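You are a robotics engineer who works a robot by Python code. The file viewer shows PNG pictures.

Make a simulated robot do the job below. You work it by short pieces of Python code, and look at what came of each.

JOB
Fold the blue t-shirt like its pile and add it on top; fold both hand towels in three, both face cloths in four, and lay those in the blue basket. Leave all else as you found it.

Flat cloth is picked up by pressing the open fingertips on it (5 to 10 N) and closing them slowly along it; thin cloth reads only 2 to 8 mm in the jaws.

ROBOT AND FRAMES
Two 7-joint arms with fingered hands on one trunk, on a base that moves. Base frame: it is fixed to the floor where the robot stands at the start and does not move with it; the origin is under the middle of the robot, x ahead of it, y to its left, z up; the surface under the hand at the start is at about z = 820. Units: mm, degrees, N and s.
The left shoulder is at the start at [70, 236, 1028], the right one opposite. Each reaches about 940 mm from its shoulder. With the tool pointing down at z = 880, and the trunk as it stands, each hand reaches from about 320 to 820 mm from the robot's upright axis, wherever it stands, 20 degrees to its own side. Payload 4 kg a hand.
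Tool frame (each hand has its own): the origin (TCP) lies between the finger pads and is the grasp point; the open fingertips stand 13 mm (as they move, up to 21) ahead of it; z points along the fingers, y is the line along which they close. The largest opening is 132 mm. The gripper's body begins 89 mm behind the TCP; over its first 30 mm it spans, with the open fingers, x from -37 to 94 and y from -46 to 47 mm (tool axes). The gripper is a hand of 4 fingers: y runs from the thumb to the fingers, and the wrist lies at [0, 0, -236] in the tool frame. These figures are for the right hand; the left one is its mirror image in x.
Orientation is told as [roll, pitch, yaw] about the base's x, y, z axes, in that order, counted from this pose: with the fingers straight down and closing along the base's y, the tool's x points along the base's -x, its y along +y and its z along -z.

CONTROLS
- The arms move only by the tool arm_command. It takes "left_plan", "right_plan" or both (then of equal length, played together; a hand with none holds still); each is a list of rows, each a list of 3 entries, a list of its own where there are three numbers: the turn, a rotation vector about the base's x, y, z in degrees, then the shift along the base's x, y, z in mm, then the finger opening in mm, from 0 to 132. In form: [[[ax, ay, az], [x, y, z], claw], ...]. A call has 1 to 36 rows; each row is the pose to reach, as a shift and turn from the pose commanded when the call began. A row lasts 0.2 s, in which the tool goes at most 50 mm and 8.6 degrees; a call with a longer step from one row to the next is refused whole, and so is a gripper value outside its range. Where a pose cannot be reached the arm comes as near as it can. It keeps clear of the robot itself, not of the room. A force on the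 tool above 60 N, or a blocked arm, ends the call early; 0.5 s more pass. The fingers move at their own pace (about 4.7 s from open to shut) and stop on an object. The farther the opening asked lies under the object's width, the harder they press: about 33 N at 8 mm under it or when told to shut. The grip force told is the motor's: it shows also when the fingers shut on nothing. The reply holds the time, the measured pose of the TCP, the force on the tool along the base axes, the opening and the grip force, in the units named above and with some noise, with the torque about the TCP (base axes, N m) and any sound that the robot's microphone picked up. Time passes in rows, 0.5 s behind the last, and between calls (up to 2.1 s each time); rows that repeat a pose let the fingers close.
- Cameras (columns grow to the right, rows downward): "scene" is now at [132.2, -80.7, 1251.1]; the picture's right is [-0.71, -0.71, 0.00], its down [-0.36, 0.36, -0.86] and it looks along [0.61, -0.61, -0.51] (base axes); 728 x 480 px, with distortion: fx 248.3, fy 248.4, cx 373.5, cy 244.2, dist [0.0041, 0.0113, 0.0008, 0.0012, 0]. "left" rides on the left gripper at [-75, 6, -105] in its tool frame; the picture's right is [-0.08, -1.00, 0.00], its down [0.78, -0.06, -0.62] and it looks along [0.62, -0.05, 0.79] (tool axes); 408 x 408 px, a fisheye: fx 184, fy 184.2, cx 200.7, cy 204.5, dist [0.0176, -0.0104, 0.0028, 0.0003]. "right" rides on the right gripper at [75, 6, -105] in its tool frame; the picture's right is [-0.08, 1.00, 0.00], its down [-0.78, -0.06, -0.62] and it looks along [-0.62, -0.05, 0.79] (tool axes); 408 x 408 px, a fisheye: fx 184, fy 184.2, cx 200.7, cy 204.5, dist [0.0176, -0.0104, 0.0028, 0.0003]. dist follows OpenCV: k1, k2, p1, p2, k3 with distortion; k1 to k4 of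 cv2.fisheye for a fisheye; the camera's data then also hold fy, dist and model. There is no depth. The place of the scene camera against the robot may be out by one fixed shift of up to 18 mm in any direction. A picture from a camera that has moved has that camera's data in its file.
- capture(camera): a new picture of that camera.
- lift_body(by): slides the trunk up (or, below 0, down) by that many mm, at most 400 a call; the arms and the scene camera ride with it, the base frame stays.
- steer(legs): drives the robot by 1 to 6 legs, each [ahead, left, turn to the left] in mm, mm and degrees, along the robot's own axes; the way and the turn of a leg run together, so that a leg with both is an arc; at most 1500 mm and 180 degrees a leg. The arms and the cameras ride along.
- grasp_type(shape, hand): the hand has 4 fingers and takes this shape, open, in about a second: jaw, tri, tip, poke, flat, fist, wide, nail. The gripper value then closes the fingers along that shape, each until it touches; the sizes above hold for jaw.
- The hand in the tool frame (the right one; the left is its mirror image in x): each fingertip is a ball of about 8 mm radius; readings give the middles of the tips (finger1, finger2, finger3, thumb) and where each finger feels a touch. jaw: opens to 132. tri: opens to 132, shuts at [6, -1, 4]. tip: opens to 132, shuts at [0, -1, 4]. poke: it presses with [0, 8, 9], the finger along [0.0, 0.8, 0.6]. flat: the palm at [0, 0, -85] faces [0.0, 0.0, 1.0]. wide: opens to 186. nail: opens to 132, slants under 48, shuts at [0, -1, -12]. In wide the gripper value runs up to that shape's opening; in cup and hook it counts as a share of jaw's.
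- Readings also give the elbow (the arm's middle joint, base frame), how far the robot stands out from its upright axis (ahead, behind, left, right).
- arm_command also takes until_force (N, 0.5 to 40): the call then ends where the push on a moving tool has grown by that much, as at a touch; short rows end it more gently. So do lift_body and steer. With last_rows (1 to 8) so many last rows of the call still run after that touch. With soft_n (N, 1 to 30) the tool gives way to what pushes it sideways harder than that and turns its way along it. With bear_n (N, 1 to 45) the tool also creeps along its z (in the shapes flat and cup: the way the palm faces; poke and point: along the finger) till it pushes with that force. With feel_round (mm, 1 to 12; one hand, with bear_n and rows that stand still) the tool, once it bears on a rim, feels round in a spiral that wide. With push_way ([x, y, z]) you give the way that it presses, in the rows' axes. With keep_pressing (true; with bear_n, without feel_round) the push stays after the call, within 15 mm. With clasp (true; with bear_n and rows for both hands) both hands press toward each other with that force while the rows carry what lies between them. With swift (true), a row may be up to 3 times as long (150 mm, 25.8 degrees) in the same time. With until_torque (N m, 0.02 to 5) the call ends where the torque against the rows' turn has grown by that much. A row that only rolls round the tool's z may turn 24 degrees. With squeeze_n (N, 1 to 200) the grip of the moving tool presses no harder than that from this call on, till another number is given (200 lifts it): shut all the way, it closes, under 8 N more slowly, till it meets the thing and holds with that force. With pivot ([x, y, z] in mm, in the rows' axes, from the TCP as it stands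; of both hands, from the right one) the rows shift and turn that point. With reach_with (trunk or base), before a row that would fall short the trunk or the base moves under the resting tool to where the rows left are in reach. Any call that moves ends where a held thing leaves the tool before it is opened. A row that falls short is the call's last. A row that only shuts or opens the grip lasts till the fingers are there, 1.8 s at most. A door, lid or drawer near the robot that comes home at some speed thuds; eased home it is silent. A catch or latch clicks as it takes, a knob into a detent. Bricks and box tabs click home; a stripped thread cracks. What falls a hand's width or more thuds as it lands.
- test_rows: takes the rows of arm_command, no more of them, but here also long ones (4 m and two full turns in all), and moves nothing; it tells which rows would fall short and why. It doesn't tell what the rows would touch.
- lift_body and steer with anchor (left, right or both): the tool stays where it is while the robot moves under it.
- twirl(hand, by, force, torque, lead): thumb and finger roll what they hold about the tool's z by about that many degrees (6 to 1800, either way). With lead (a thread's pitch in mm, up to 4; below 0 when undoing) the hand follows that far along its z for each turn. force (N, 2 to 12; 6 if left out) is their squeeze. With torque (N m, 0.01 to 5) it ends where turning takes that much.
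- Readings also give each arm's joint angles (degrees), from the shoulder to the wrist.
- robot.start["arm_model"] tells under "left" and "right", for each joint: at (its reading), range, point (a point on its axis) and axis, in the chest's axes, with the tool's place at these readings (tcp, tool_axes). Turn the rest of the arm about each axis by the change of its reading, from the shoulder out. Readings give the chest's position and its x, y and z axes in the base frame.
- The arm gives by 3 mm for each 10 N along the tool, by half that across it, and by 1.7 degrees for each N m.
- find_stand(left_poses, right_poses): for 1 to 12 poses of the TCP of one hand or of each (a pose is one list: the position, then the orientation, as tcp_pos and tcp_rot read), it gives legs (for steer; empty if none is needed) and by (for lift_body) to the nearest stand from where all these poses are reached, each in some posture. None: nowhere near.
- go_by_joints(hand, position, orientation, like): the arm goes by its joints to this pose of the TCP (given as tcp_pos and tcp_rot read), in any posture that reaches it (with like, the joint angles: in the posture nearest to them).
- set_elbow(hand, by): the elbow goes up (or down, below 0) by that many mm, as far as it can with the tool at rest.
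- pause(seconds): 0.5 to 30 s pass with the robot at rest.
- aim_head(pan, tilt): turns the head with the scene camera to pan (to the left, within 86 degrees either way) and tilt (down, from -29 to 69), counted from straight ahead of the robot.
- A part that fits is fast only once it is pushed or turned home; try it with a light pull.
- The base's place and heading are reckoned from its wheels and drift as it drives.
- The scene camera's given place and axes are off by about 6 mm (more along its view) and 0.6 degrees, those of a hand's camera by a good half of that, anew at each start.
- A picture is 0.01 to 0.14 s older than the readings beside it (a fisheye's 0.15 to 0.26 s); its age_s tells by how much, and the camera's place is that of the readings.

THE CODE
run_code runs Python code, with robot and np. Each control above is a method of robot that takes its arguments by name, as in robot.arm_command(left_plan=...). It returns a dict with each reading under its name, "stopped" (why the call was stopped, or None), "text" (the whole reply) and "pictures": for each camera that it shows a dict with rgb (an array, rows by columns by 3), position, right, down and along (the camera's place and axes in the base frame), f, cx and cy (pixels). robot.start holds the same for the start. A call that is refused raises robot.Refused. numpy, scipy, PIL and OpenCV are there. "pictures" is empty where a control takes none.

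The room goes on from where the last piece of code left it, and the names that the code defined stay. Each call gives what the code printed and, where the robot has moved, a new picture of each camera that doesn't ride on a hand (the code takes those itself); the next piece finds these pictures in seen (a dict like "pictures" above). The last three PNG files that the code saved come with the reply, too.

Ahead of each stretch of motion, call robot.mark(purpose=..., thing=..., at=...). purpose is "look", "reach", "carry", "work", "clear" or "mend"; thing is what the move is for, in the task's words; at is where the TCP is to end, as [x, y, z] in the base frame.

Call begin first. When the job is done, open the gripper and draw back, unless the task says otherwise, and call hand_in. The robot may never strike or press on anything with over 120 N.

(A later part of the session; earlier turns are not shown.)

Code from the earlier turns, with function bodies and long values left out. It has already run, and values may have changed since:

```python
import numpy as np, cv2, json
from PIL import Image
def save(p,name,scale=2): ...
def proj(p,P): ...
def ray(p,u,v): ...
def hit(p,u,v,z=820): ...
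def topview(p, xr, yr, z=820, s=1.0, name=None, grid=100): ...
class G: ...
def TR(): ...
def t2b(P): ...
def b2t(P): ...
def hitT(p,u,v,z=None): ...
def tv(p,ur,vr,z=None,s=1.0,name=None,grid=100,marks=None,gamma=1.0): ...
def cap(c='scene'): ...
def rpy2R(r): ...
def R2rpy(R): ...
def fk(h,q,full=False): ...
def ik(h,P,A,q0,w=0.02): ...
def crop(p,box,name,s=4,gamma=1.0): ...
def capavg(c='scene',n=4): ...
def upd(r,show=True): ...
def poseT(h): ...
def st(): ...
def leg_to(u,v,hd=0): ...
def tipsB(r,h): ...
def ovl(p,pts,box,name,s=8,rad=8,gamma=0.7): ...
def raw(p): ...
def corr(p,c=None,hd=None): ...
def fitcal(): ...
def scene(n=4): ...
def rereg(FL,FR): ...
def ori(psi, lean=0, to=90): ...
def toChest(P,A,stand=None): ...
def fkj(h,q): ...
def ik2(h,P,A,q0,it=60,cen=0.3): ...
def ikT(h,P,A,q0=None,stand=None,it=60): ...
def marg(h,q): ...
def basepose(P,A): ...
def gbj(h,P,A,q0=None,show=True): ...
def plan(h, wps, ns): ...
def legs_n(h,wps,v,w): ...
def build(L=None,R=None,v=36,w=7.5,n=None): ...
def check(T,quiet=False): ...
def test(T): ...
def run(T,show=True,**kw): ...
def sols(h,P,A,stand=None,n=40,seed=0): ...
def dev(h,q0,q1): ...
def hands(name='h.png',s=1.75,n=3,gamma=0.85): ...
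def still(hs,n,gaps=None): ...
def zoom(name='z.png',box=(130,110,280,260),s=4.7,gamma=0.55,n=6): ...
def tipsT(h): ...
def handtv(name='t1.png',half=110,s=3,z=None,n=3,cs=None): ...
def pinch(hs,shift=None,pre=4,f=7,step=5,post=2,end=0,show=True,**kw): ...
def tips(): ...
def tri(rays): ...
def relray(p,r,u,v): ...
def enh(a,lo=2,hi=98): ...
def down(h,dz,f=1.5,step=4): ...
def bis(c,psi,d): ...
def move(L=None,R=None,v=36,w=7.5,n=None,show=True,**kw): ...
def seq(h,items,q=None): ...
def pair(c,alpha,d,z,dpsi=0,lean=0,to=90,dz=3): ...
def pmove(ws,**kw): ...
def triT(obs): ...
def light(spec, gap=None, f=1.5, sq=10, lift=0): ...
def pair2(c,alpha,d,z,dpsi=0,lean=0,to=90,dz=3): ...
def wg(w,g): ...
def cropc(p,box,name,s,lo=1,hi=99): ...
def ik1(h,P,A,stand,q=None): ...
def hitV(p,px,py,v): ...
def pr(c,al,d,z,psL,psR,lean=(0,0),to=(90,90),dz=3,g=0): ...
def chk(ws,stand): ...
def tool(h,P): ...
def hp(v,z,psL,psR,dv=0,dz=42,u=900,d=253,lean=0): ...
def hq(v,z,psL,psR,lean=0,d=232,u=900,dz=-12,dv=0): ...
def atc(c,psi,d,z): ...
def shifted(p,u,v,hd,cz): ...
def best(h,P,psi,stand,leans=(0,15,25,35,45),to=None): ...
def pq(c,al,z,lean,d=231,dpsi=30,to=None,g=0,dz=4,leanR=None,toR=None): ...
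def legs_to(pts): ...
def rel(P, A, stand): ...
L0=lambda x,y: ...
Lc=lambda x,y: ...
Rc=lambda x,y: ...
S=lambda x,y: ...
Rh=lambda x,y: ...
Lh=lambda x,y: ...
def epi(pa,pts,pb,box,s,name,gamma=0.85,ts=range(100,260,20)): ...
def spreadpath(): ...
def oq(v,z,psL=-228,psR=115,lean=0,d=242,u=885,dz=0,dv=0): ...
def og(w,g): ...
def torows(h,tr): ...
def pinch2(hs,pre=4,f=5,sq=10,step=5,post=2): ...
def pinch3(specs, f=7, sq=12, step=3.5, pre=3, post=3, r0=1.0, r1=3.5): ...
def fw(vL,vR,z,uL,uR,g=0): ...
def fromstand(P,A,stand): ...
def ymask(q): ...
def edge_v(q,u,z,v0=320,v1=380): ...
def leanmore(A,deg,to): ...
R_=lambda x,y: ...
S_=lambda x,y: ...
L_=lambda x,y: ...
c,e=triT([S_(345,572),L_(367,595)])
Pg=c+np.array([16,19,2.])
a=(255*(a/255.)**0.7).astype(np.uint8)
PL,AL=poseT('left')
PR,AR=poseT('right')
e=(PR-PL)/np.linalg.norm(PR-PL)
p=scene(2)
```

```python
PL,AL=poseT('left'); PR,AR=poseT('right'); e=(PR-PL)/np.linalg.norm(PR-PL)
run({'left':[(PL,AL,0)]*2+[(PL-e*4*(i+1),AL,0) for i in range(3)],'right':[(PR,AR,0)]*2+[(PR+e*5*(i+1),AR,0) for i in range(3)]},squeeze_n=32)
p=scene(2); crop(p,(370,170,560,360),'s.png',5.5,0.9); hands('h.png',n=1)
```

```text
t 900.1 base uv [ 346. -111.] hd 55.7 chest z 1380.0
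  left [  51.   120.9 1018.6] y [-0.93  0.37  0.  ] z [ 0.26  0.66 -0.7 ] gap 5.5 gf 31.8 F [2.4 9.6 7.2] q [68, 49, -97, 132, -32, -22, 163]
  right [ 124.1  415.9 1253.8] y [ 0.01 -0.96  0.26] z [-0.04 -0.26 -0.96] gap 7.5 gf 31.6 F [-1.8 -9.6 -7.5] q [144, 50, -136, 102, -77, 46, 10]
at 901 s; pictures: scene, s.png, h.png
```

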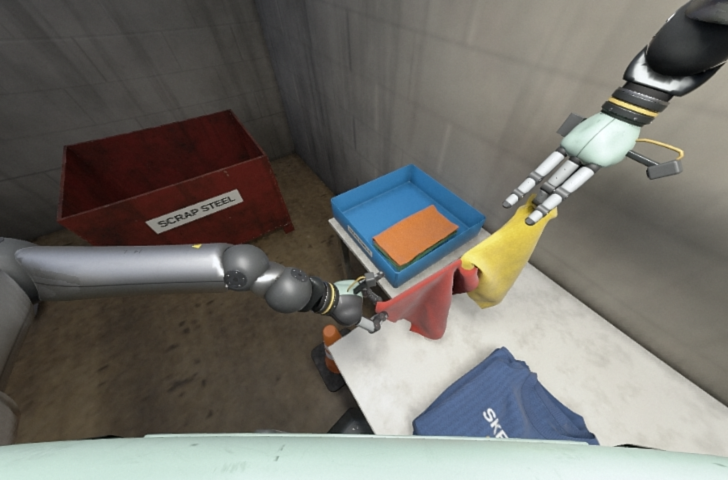

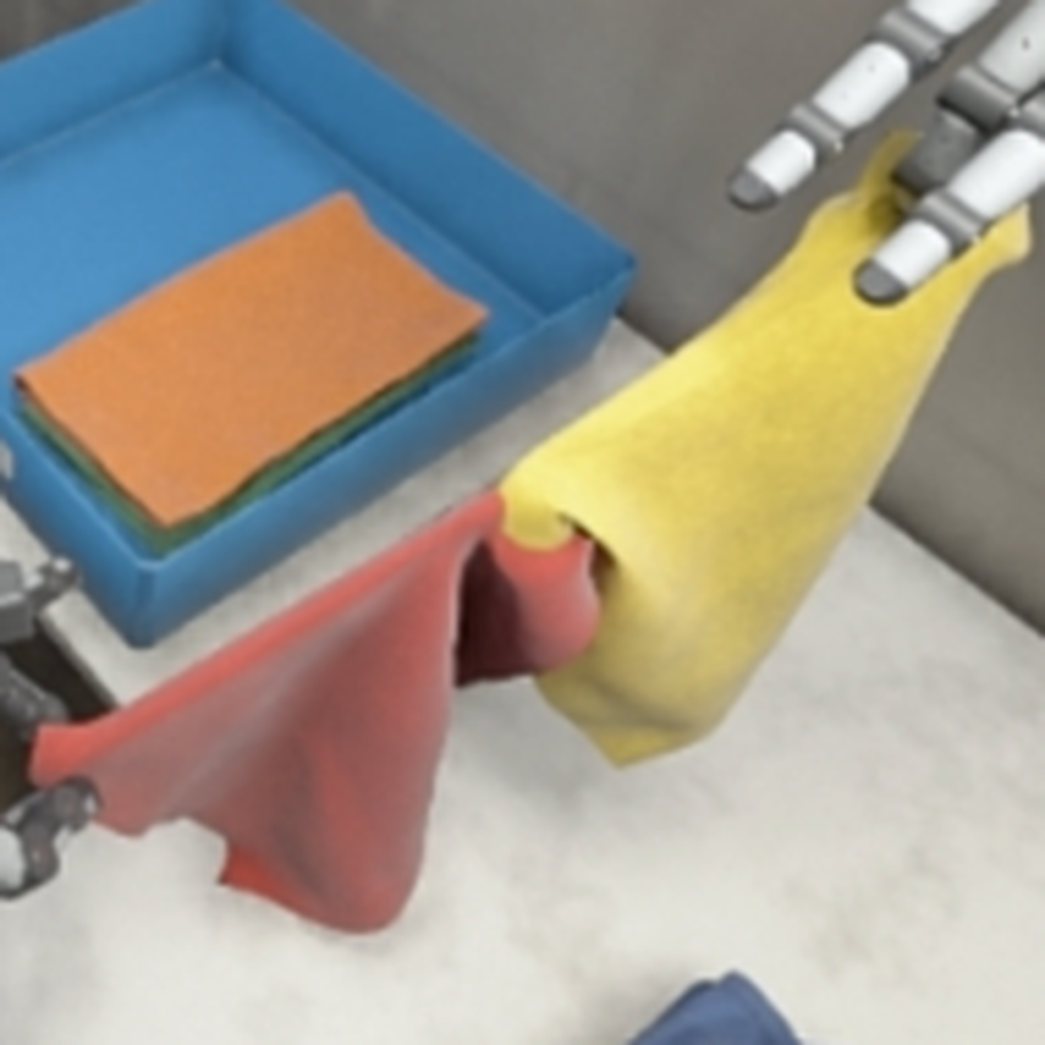

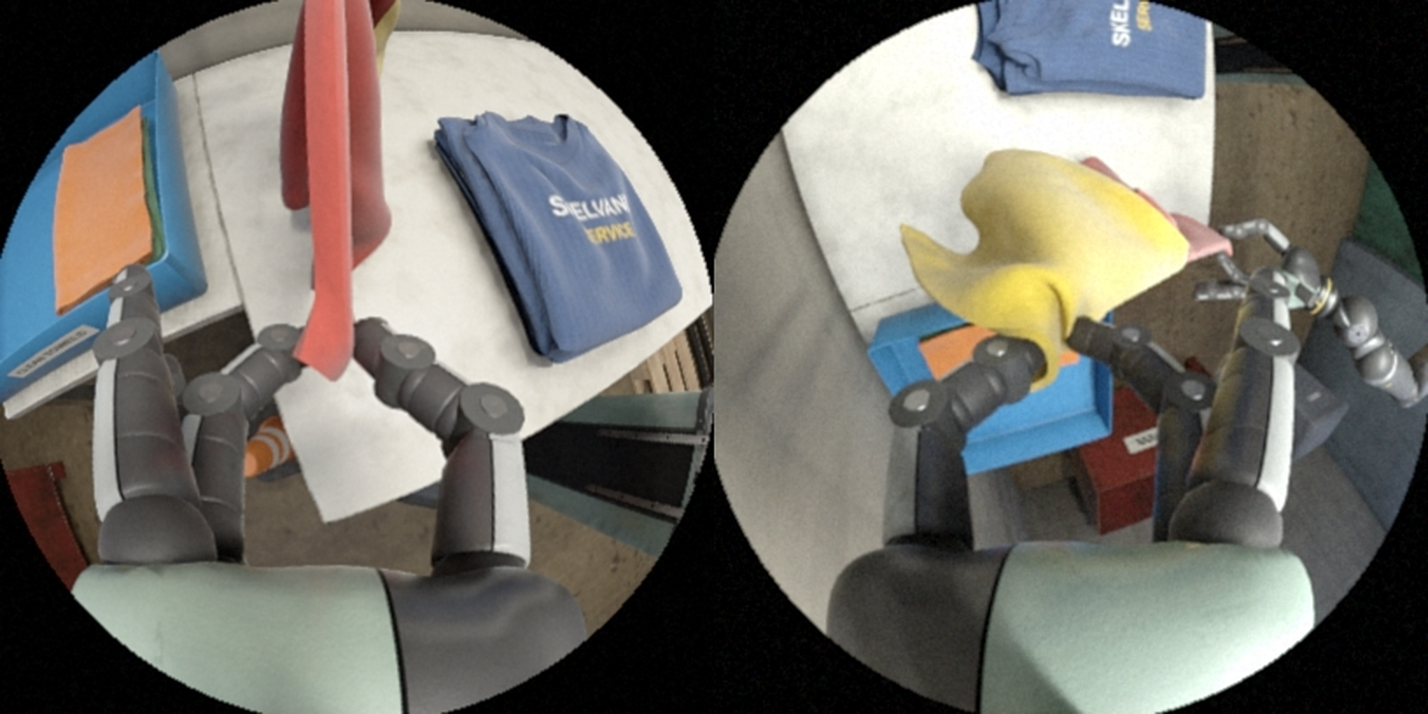

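```python
def tens():
    PL,_=poseT('left'); PR,_=poseT('right'); e=(PR-PL)/np.linalg.norm(PR-PL)
    return round(float(np.linalg.norm(PR-PL)),1), round(float((TR().T@np.array(G.r['left_force']))@e),1), G.r['left_finger_gap'],G.r['right_finger_gap']
print(tens())
for k in range(2):
    PL,AL=poseT('left'); PR,AR=poseT('right'); e=(PR-PL)/np.linalg.norm(PR-PL); t0=tens()[1]
    r=run({'left':[(PL-e*4,AL,0)],'right':[(PR+e*4,AR,0)]},False); print(tens(),r['stopped'])
    if r['stopped'] or tens()[1]<t0-3: break
p=scene(2); crop(p,(420,220,520,320),'s.png',10,0.9); hands('h.png',n=1)
```

```text
(384.3, 12.2, 5.5, 7.5)
(389.7, 15.4, 5.5, 7.0) None
(395.1, 17.7, 5.5, 4.6) None
at 904 s; pictures: scene, s.png, h.png
```

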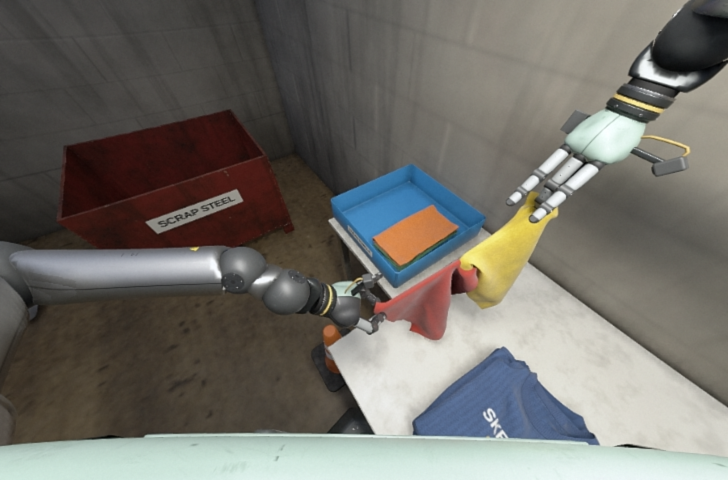

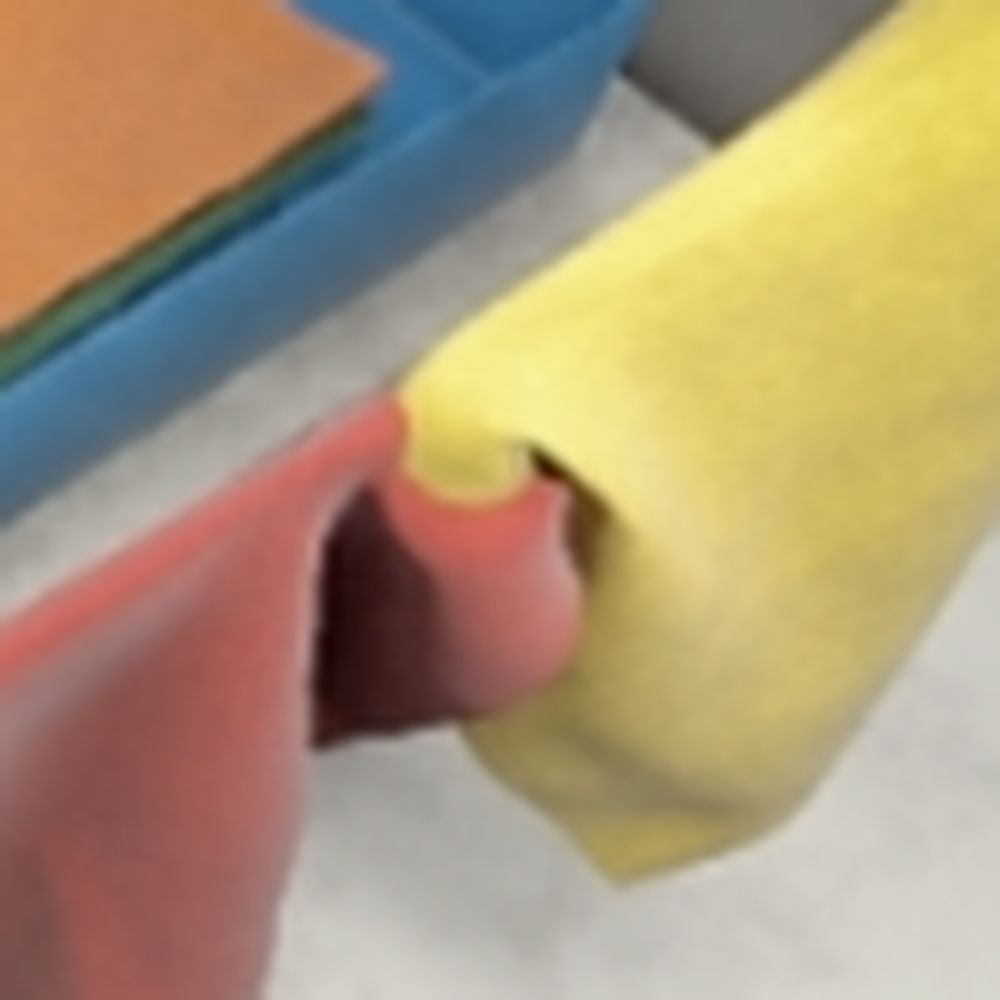

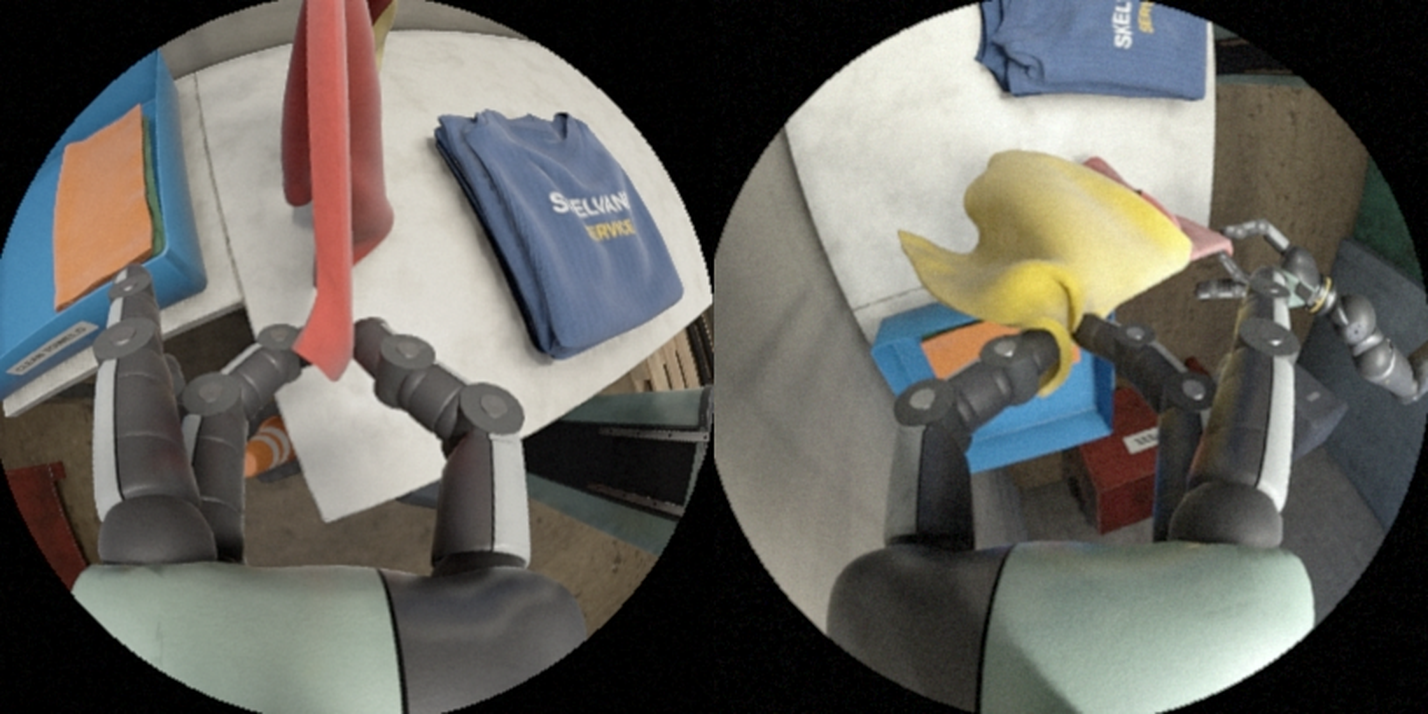

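```python
PL,AL=poseT('left'); PR,AR=poseT('right'); e=(PR-PL)/np.linalg.norm(PR-PL)
AR2=ori(268,42,257)
move(R=[(PR-e*4,AR2,0)],w=6,show=False); print(tens(),G.r['stopped'],G.r['right_fingertips'])
for k in range(3):
    PL,AL=poseT('left'); PR,AR=poseT('right'); e=(PR-PL)/np.linalg.norm(PR-PL); t0=tens()[1]
    if t0<5 and k>0: break
    r=run({'left':[(PL-e*4,AL,0)],'right':[(PR+e*5,AR,0)]},False); print(tens(),r['stopped'])
    if r['stopped'] or tens()[1]<t0-3 or tens()[1]>26: break
p=scene(2); crop(p,(370,170,580,360),'s.png',5,0.9); hands('h.png',n=1)
```

```text
(393.6, 15.4, 5.5, 2.9) None [[22.4, 86.5, 0.0], [-0.4, 13.7, 6.6], [-23.4, 82.2, 1.7], [0.4, -5.2, 1.5]]
(399.1, 20.5, 5.5, 2.4) None
(417.2, 9.3, 5.5, 0.7) None
at 909 s; pictures: scene, s.png, h.png
```

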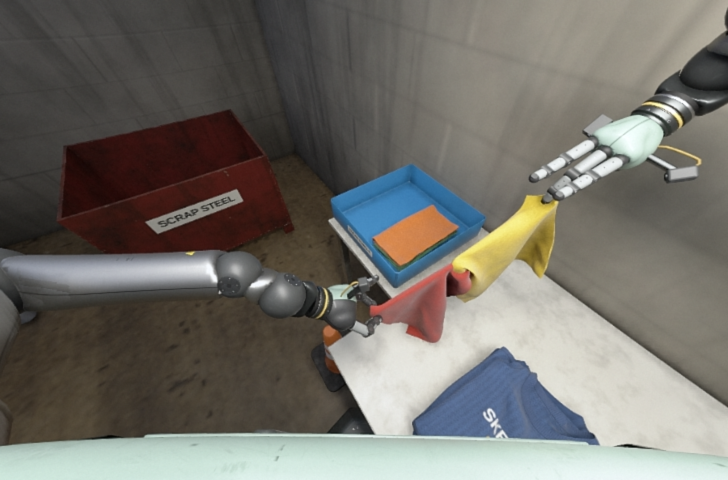

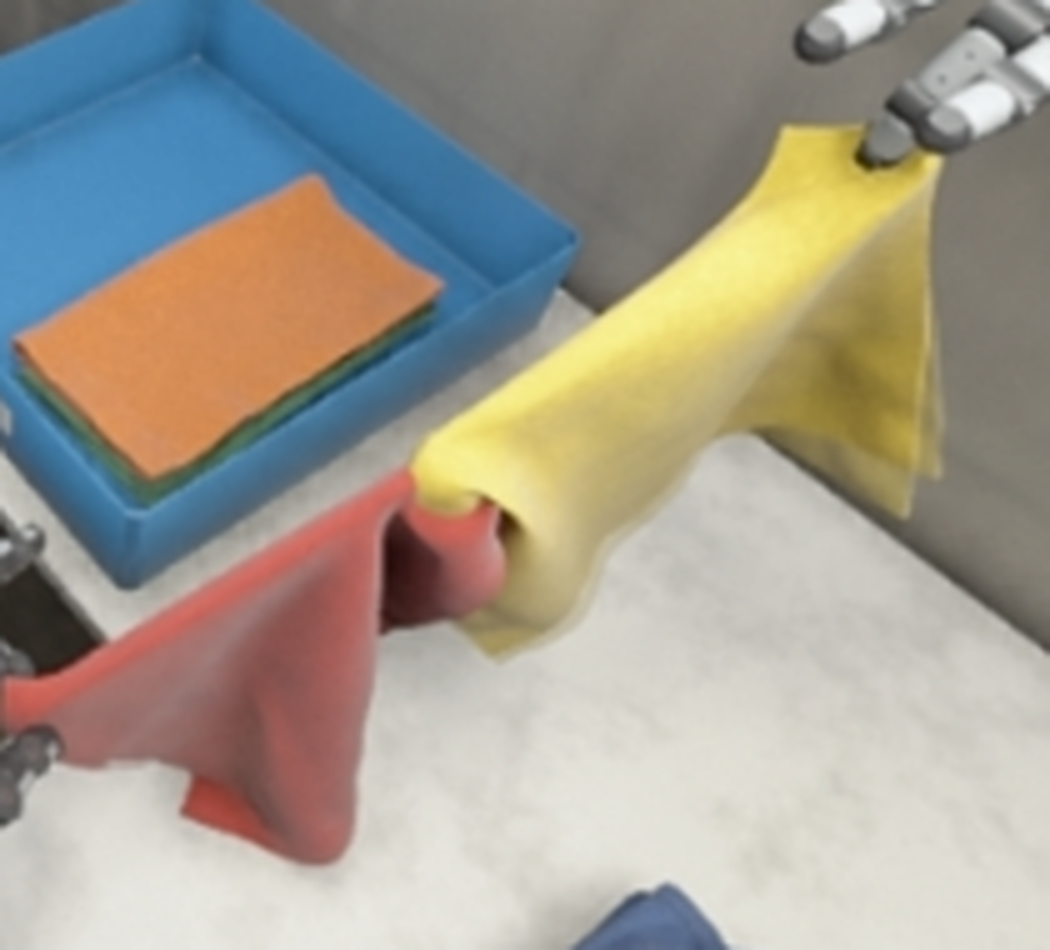

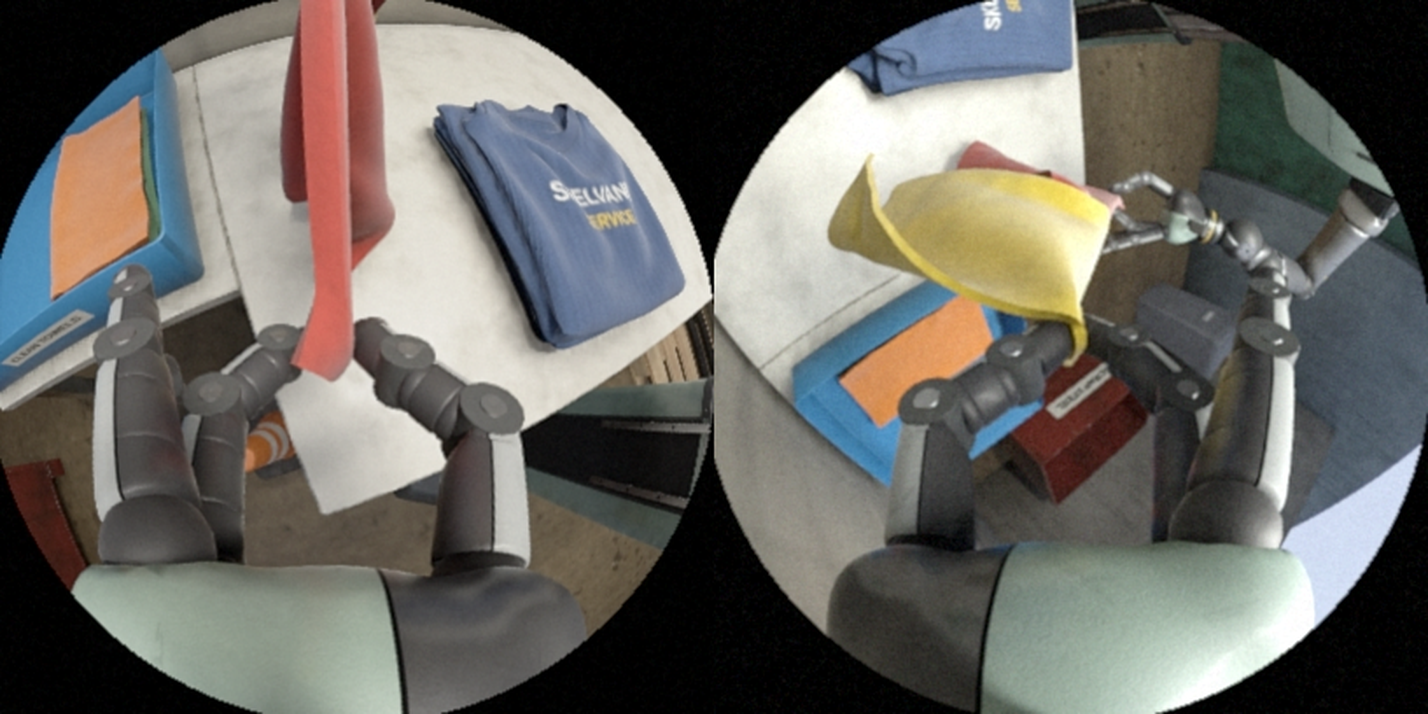

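```python
robot.mark(purpose='mend',thing='lay the hooked face cloths down',at=t2b([110,455,870]).tolist())
PL,AL=poseT('left'); PR,AR=poseT('right'); e=(PR-PL)/np.linalg.norm(PR-PL)
AL2=ori(162,40,72); AR2=ori(268,35,258)
move(L=[(PL+e*15,AL,0),((55,105,960),AL2,0),((55,95,885),AL2,0)],R=[(PR-e*25,AR,0),((122,440,1040),AR2,0),((118,462,875),AR2,0)],v=32,squeeze_n=20)
p=scene(2); crop(p,(340,240,520,400),'s.png',6,0.9); hands('h.png',n=2)
```

```text
t 912.8 base uv [ 346. -111.] hd 55.7 chest z 1380.2
  left [ 54.1  92.9 882.2] y [-0.95  0.31 -0.  ] z [ 0.2   0.61 -0.77] gap 5.1 gf 20.0 F [0.2 1.1 0.1] q [54, 46, -105, 120, -18, -27, 147]
  right [118.5 463.7 876.8] y [ 0.   -0.83  0.56] z [-0.12 -0.56 -0.82] gap 0.2 gf 20.0 F [ 0.5 -1.2  0.1] q [80, 45, -125, 59, -50, 48, -11]
at 913 s; pictures: scene, s.png, h.png
```

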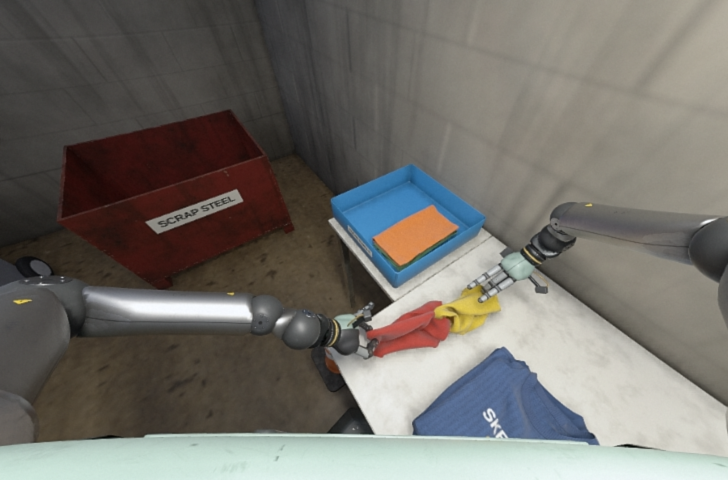

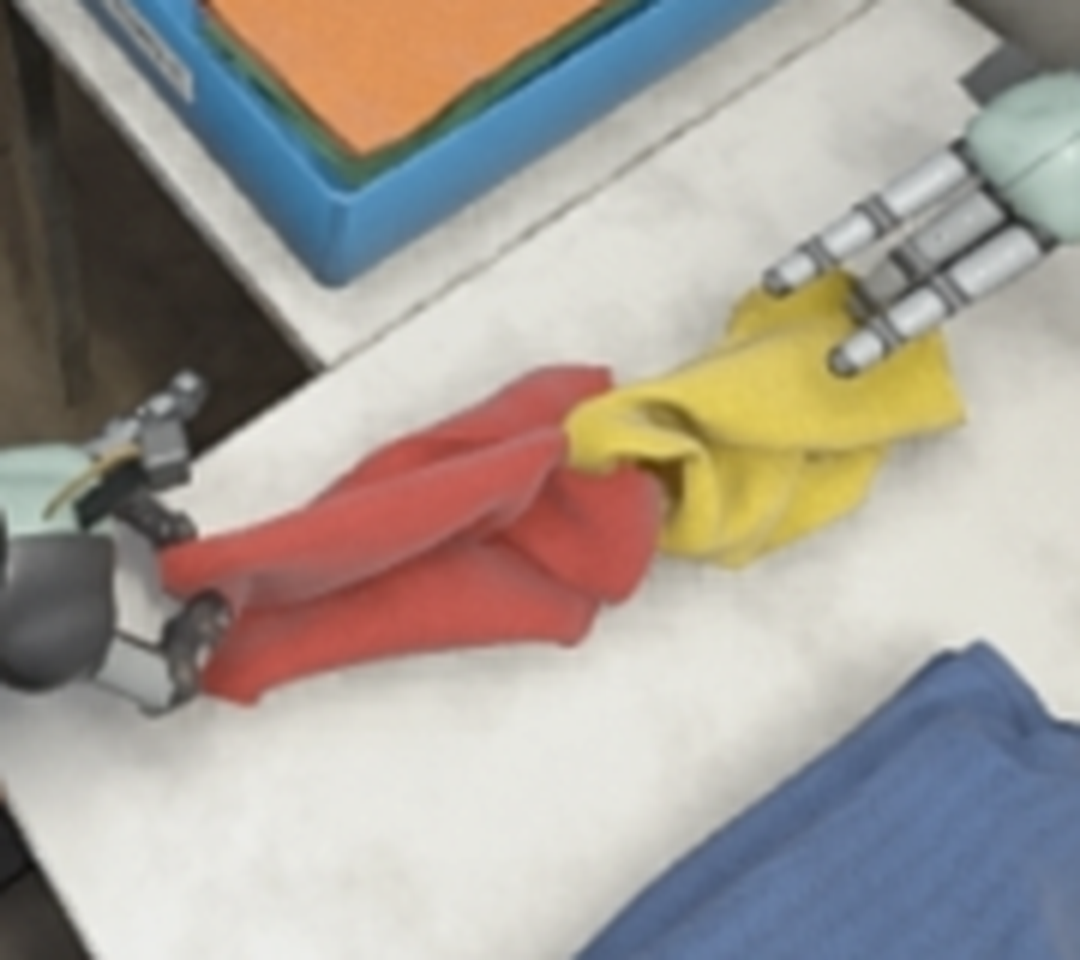

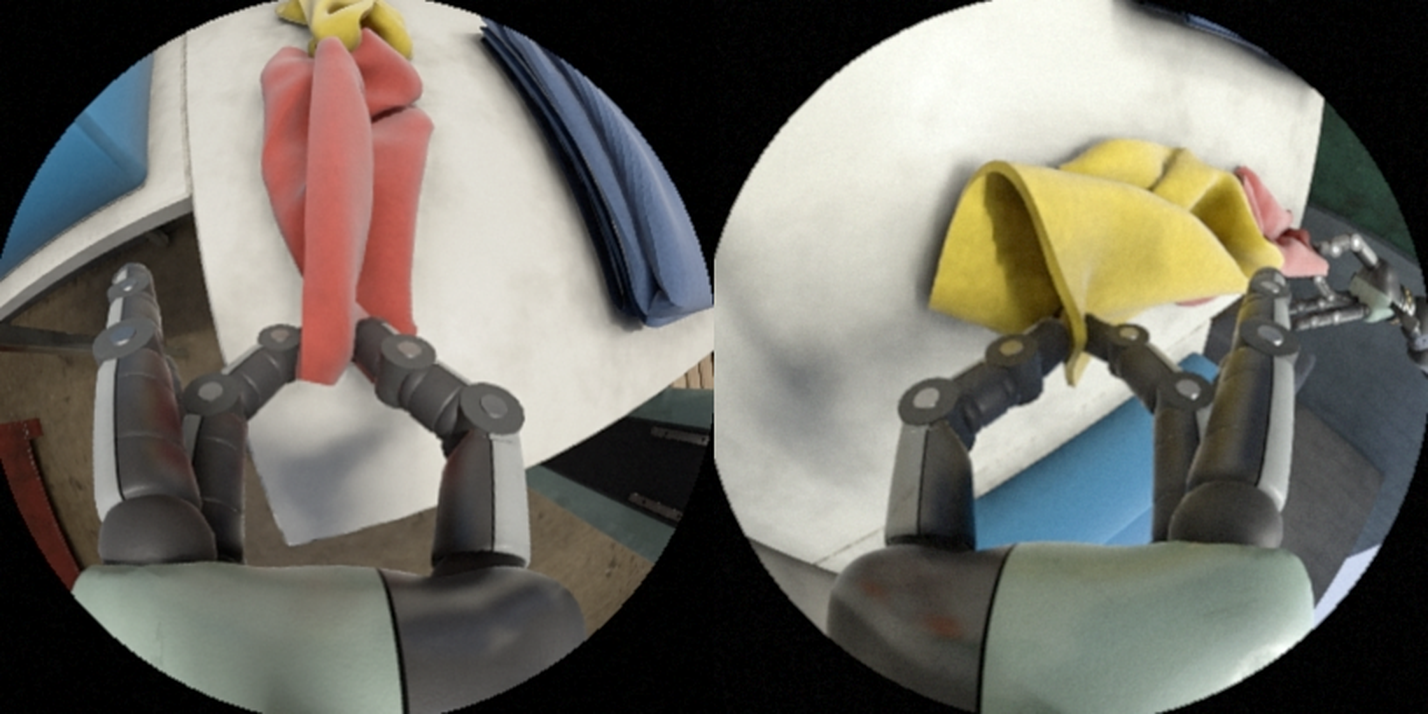

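```python
S_=lambda x,y:(p,340+x/6-.5,240+y/6-.5)
print(triT([S_(600,455),(G.L,340/1.75,38/1.75)]))
PR,AR=poseT('right')
robot.mark(purpose='look',thing='where the two face cloths are hooked',at=t2b([72,298,915]).tolist())
move(R=[(PR,AR,20),(PR+[0,4,35],AR,40),((95,380,945),ori(266,15,258),60),((72,298,915),ori(262,0),70)],v=30,n=2)
G.R=capavg('right',8); crop(G.R,(120,40,300,220),'t1.png',6,0.9)
p=scene(3); crop(p,(400,270,490,350),'s.png',10,0.9); G.Ra=G.R
```

```text
(array([104., 300., 869.]), [3.2, 3.2])
t 917.5 base uv [ 346. -111.] hd 55.7 chest z 1380.9
  left [ 53.5  92.3 882.6] y [-0.95  0.31 -0.  ] z [ 0.2   0.61 -0.77] gap 5.1 gf 19.8 F [-0.   0.3  0.2] q [54, 46, -105, 120, -18, -27, 147]
  right [ 71.6 298.3 914.8] y [-0.14 -0.99  0.  ] z [-0. -0. -1.] gap 69.3 gf 0.2 F [0.6 0.1 0.2] q [90, 36, -119, 107, -62, -9, 43]
at 918 s; pictures: scene, t1.png, s.png
```

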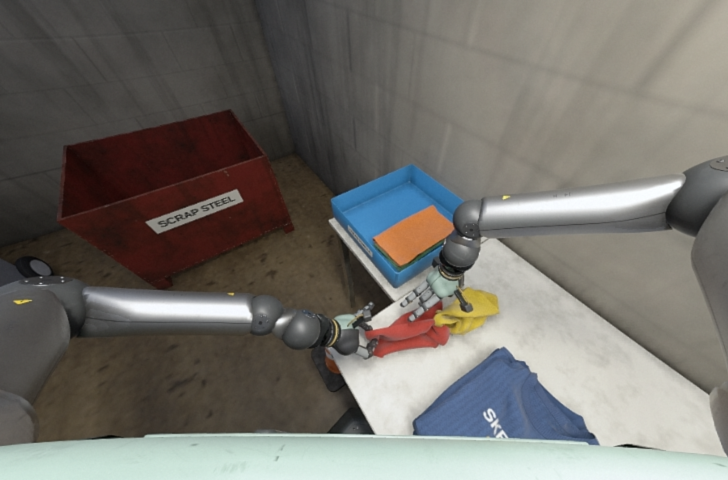

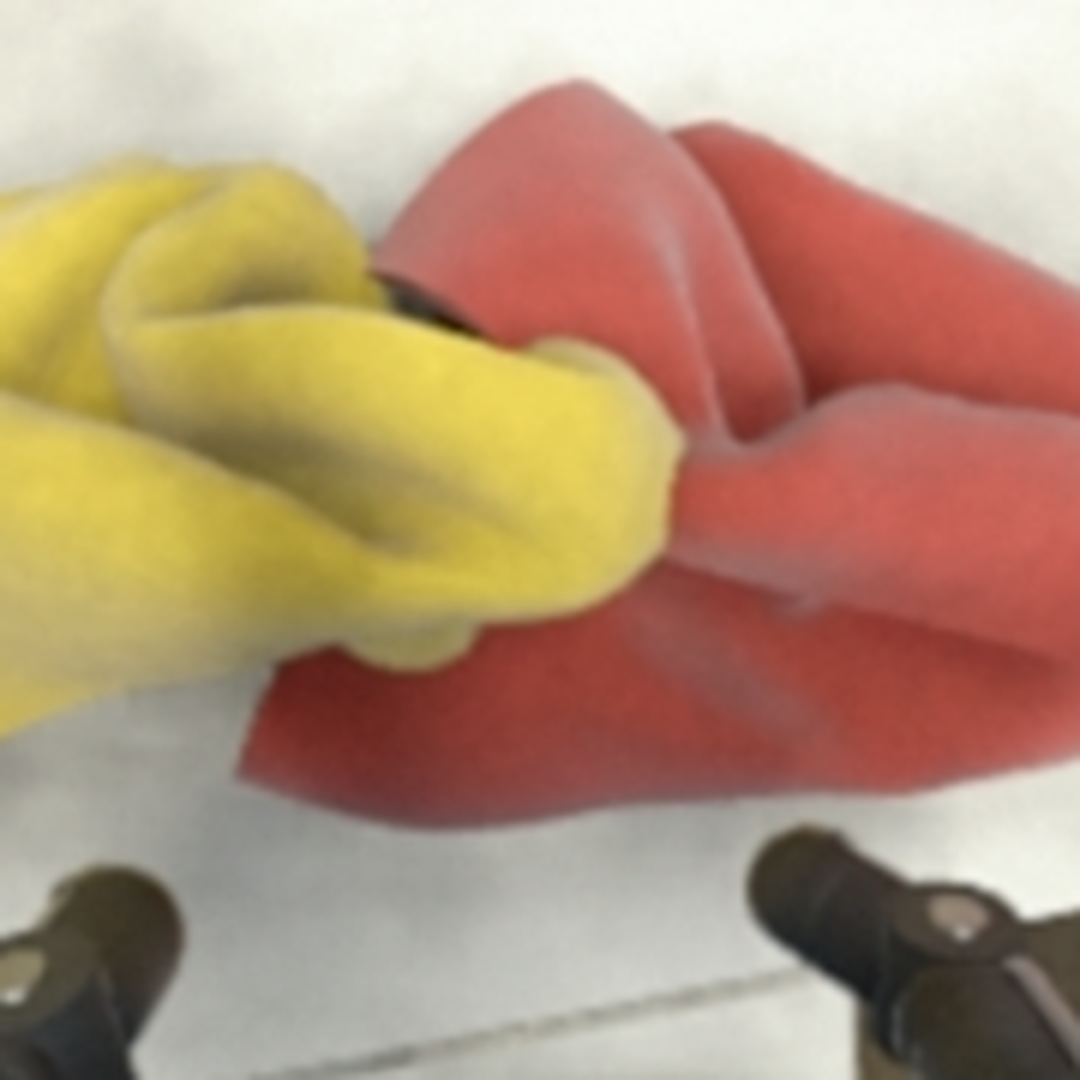

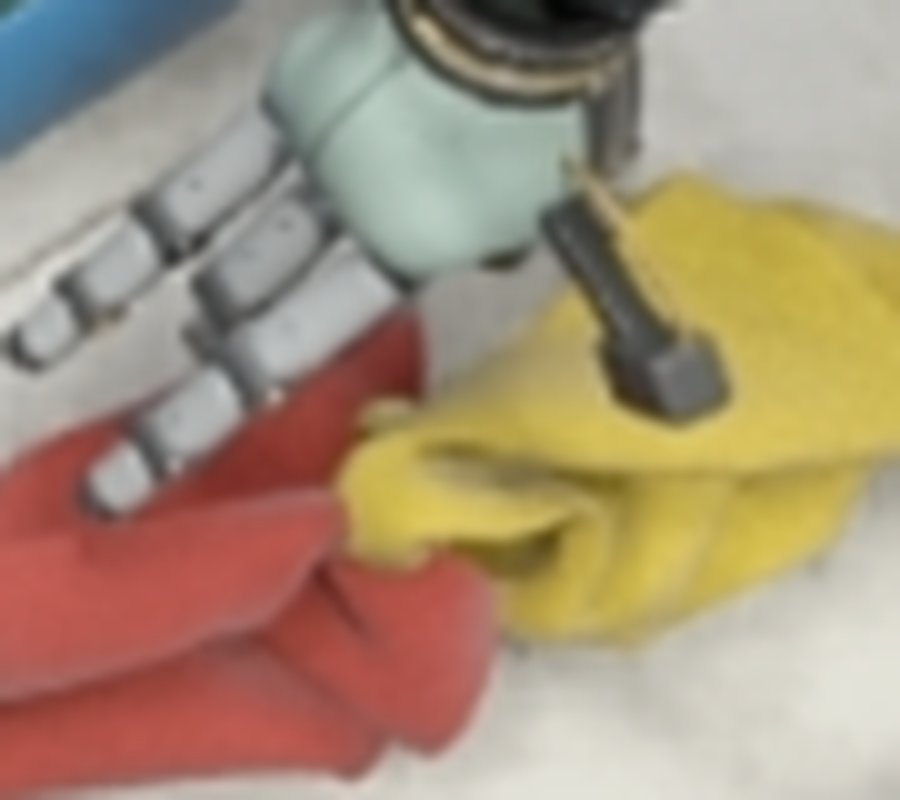

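```python
p=scene(6); crop(p,(430,270,520,350),'s.png',11,1.0)
crop(G.R,(0,20,260,280),'t1.png',4.2,1.0)
ims=[tv(q,(0,300),(240,560),z=850,s=3,grid=50) for q in (p,G.R)]
Image.fromarray(np.hstack(ims)).save('t2.png')
```

```text
at 918 s; pictures: s.png, t1.png, t2.png
```

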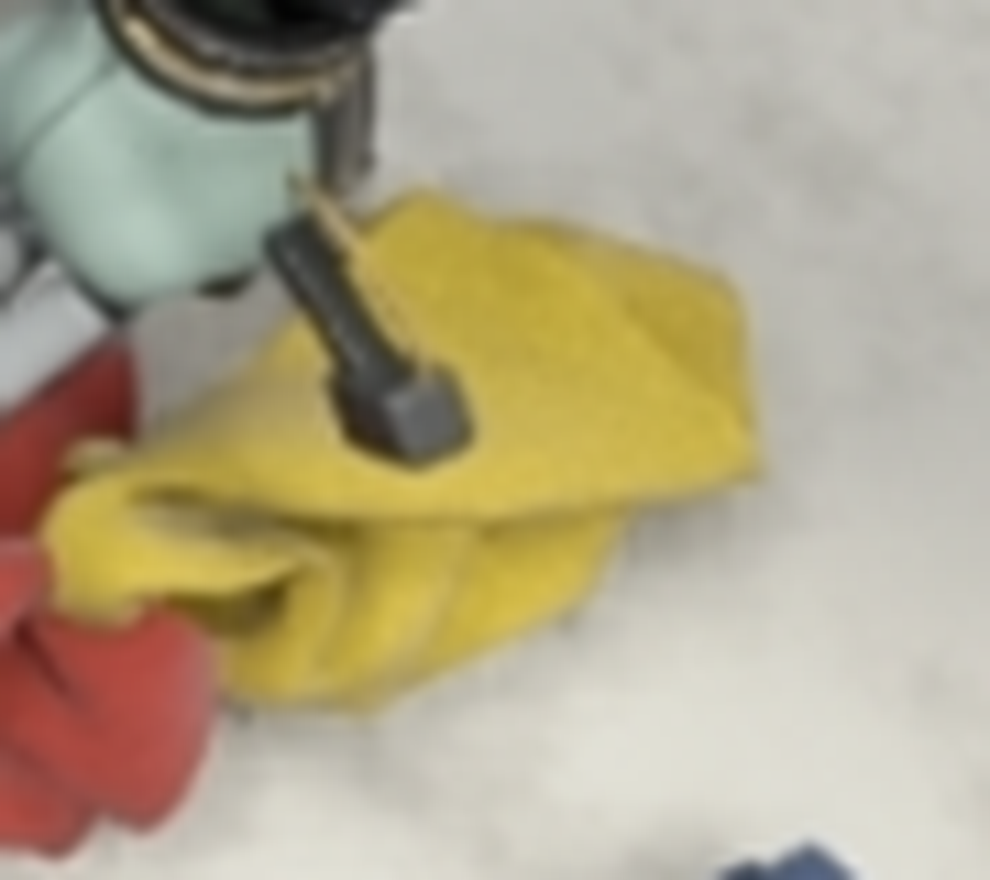

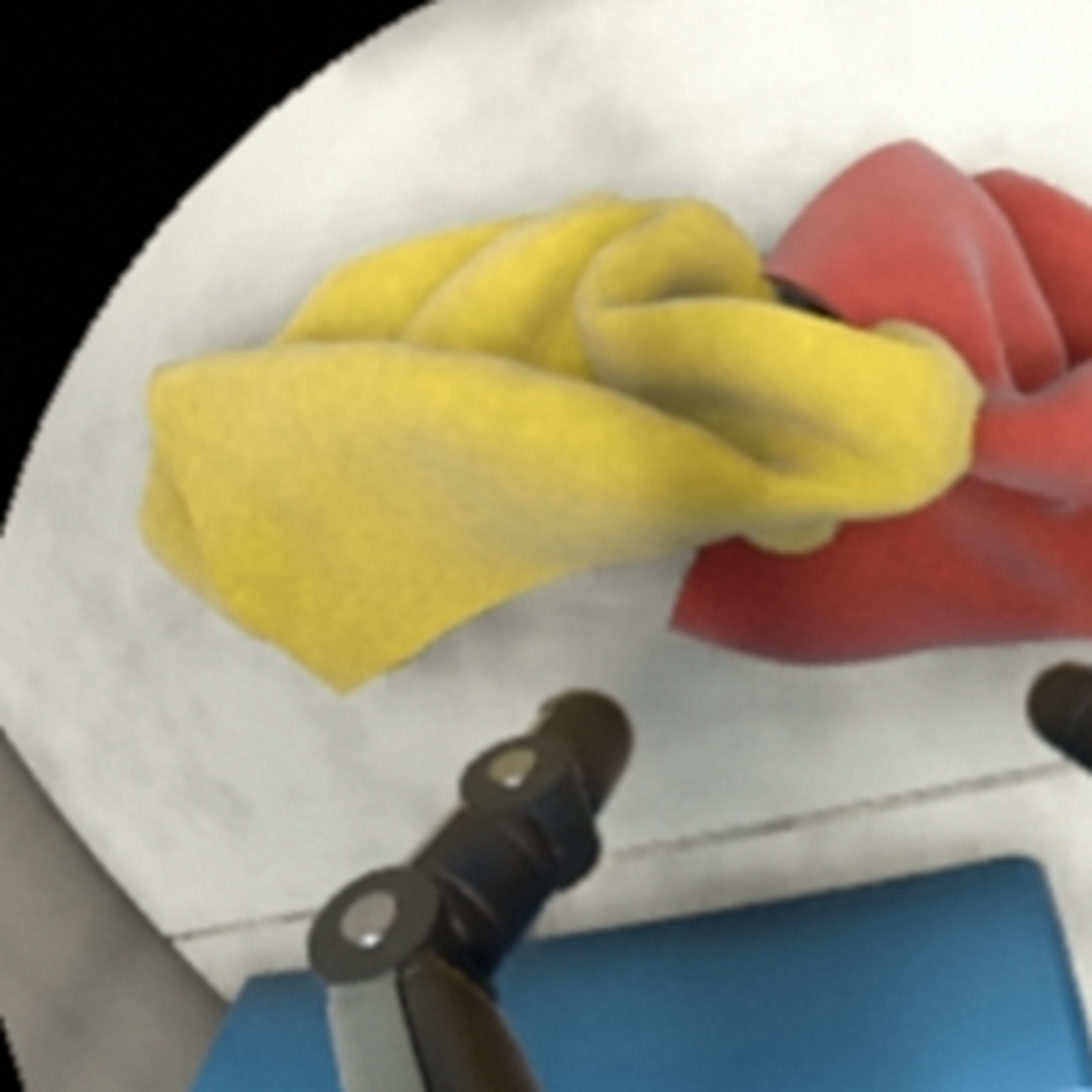

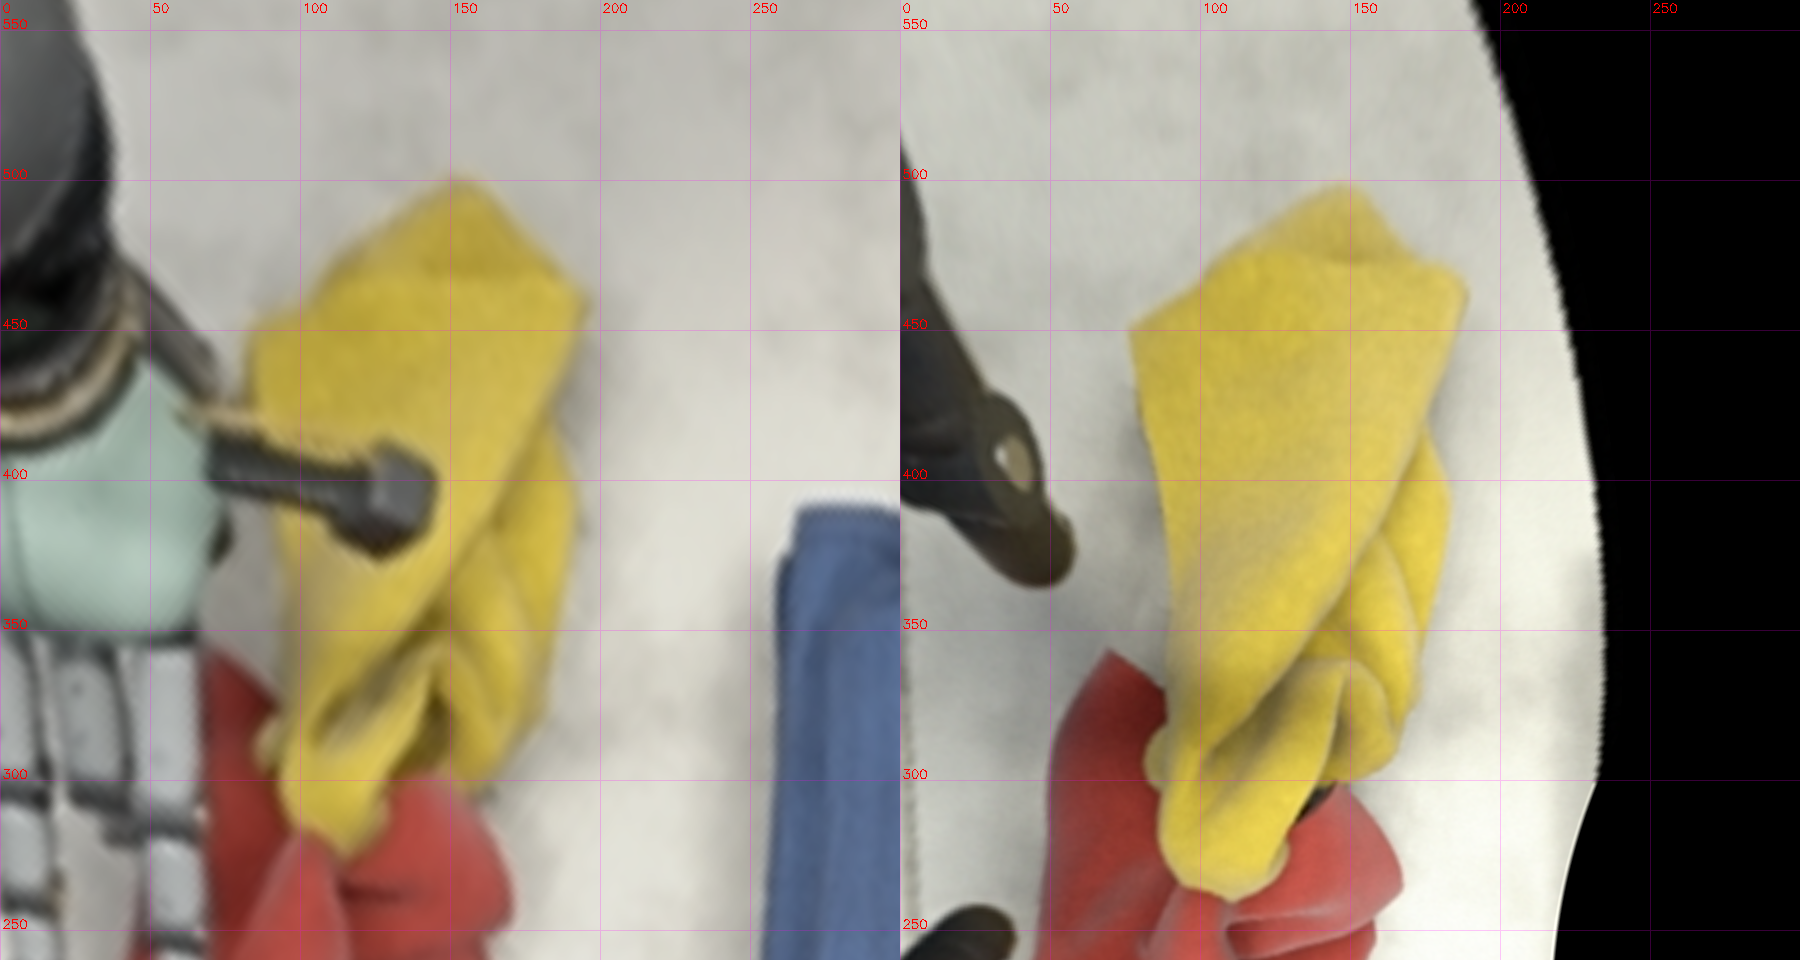

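```python
S_=lambda x,y:(p,430+x/11-.5,270+y/11-.5); R_=lambda x,y:(G.R,x/4.2-.5,20+y/4.2-.5)
print('A',triT([S_(420,185),R_(345,692)]),'arch',triT([S_(762,475),R_(152,375)]),'low',triT([S_(735,280),R_(142,530)]),'knot',triT([S_(45,530),R_(975,440)]))
print('cams',b2t(p['position']).round(),b2t(G.R['position']).round())
epi(G.R,[R_(200,510)[1:],R_(250,630)[1:],R_(450,635)[1:],R_(580,570)[1:]],p,(440,275,510,335),13,'t1.png',gamma=1,ts=range(190,290,10))
```

```text
A (array([ 81., 445., 856.]), [2.8, 2.8]) arch (array([193., 469., 841.]), [3.9, 3.9]) low (array([152., 512., 838.]), [0.8, 0.8]) knot (array([108., 268., 892.]), [2.6, 2.6])
cams [ 231.  -27. 1565.] [ 145.  283. 1020.]
at 918 s; pictures: t1.png
```

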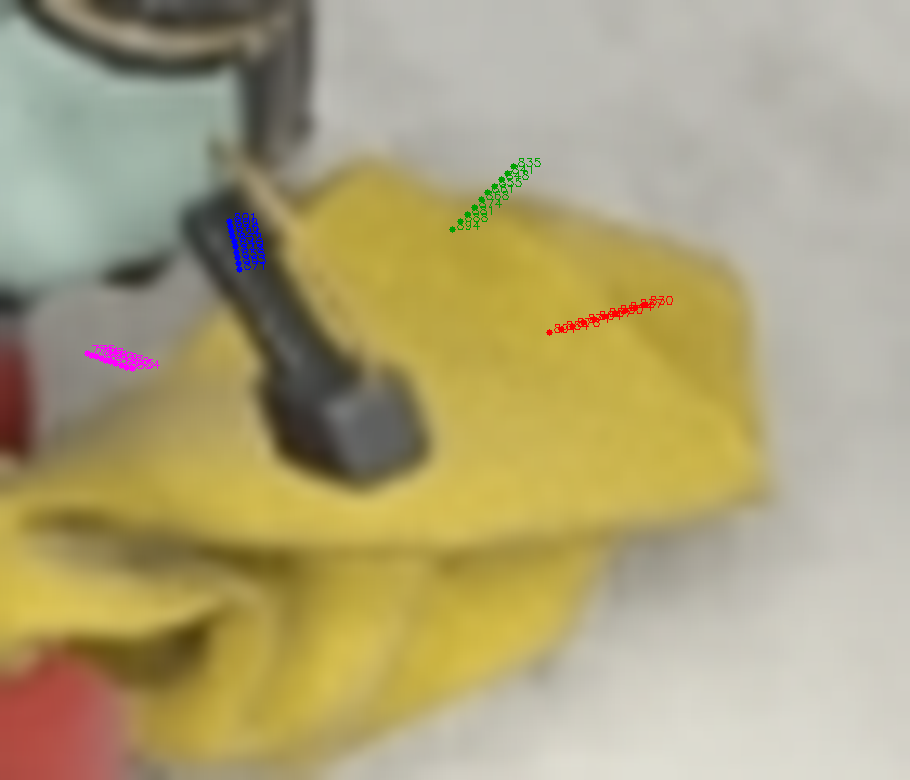

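```python
G.Ra=G.R
robot.mark(purpose='mend',thing='grip the yellow corner deeper',at=t2b([98,440,862]).tolist())
A=ori(325,34,325)
move(R=[((70,380,935),ori(295,16,300),52),((72,455,905),A,38)],v=30)
G.R=capavg('right',5); crop(G.R,(90,40,330,280),'t1.png',4.5,0.9)
```

```text
Traceback (most recent call last):
  File "code277", line 4, in <module>
    move(R=[((70,380,935),ori(295,16,300),52),((72,455,905),A,38)],v=30)
    ~~~~^^^^^^^^^^^^^^^^^^^^^^^^^^^^^^^^^^^^^^^^^^^^^^^^^^^^^^^^^^^^^^^^
  File "code42", line 5, in move
    if 'short' in r['text']: raise RuntimeError('not moved: '+r['text'][:600])
                             ^^^^^^^^^^^^^^^^^^^^^^^^^^^^^^^^^^^^^^^^^^^^^^^^^
RuntimeError: not moved: right hand would fall short: row 9, 10 (row 9: joint 3 at its end (1 is at the shoulder); short by 4.0 mm and 2.0 degrees; another posture of the arm reaches the last pose; with reach_with the robot looks for a place from which the rows are in reach)
right fingertips at the last pose, as now bent (base frame): [[900.0, -403.0, 972.0], [920.0, -362.0, 925.0], [875.0, -365.0, 968.0], [981.0, -321.0, 877.0]]
at 918 s; pictures: scene
```

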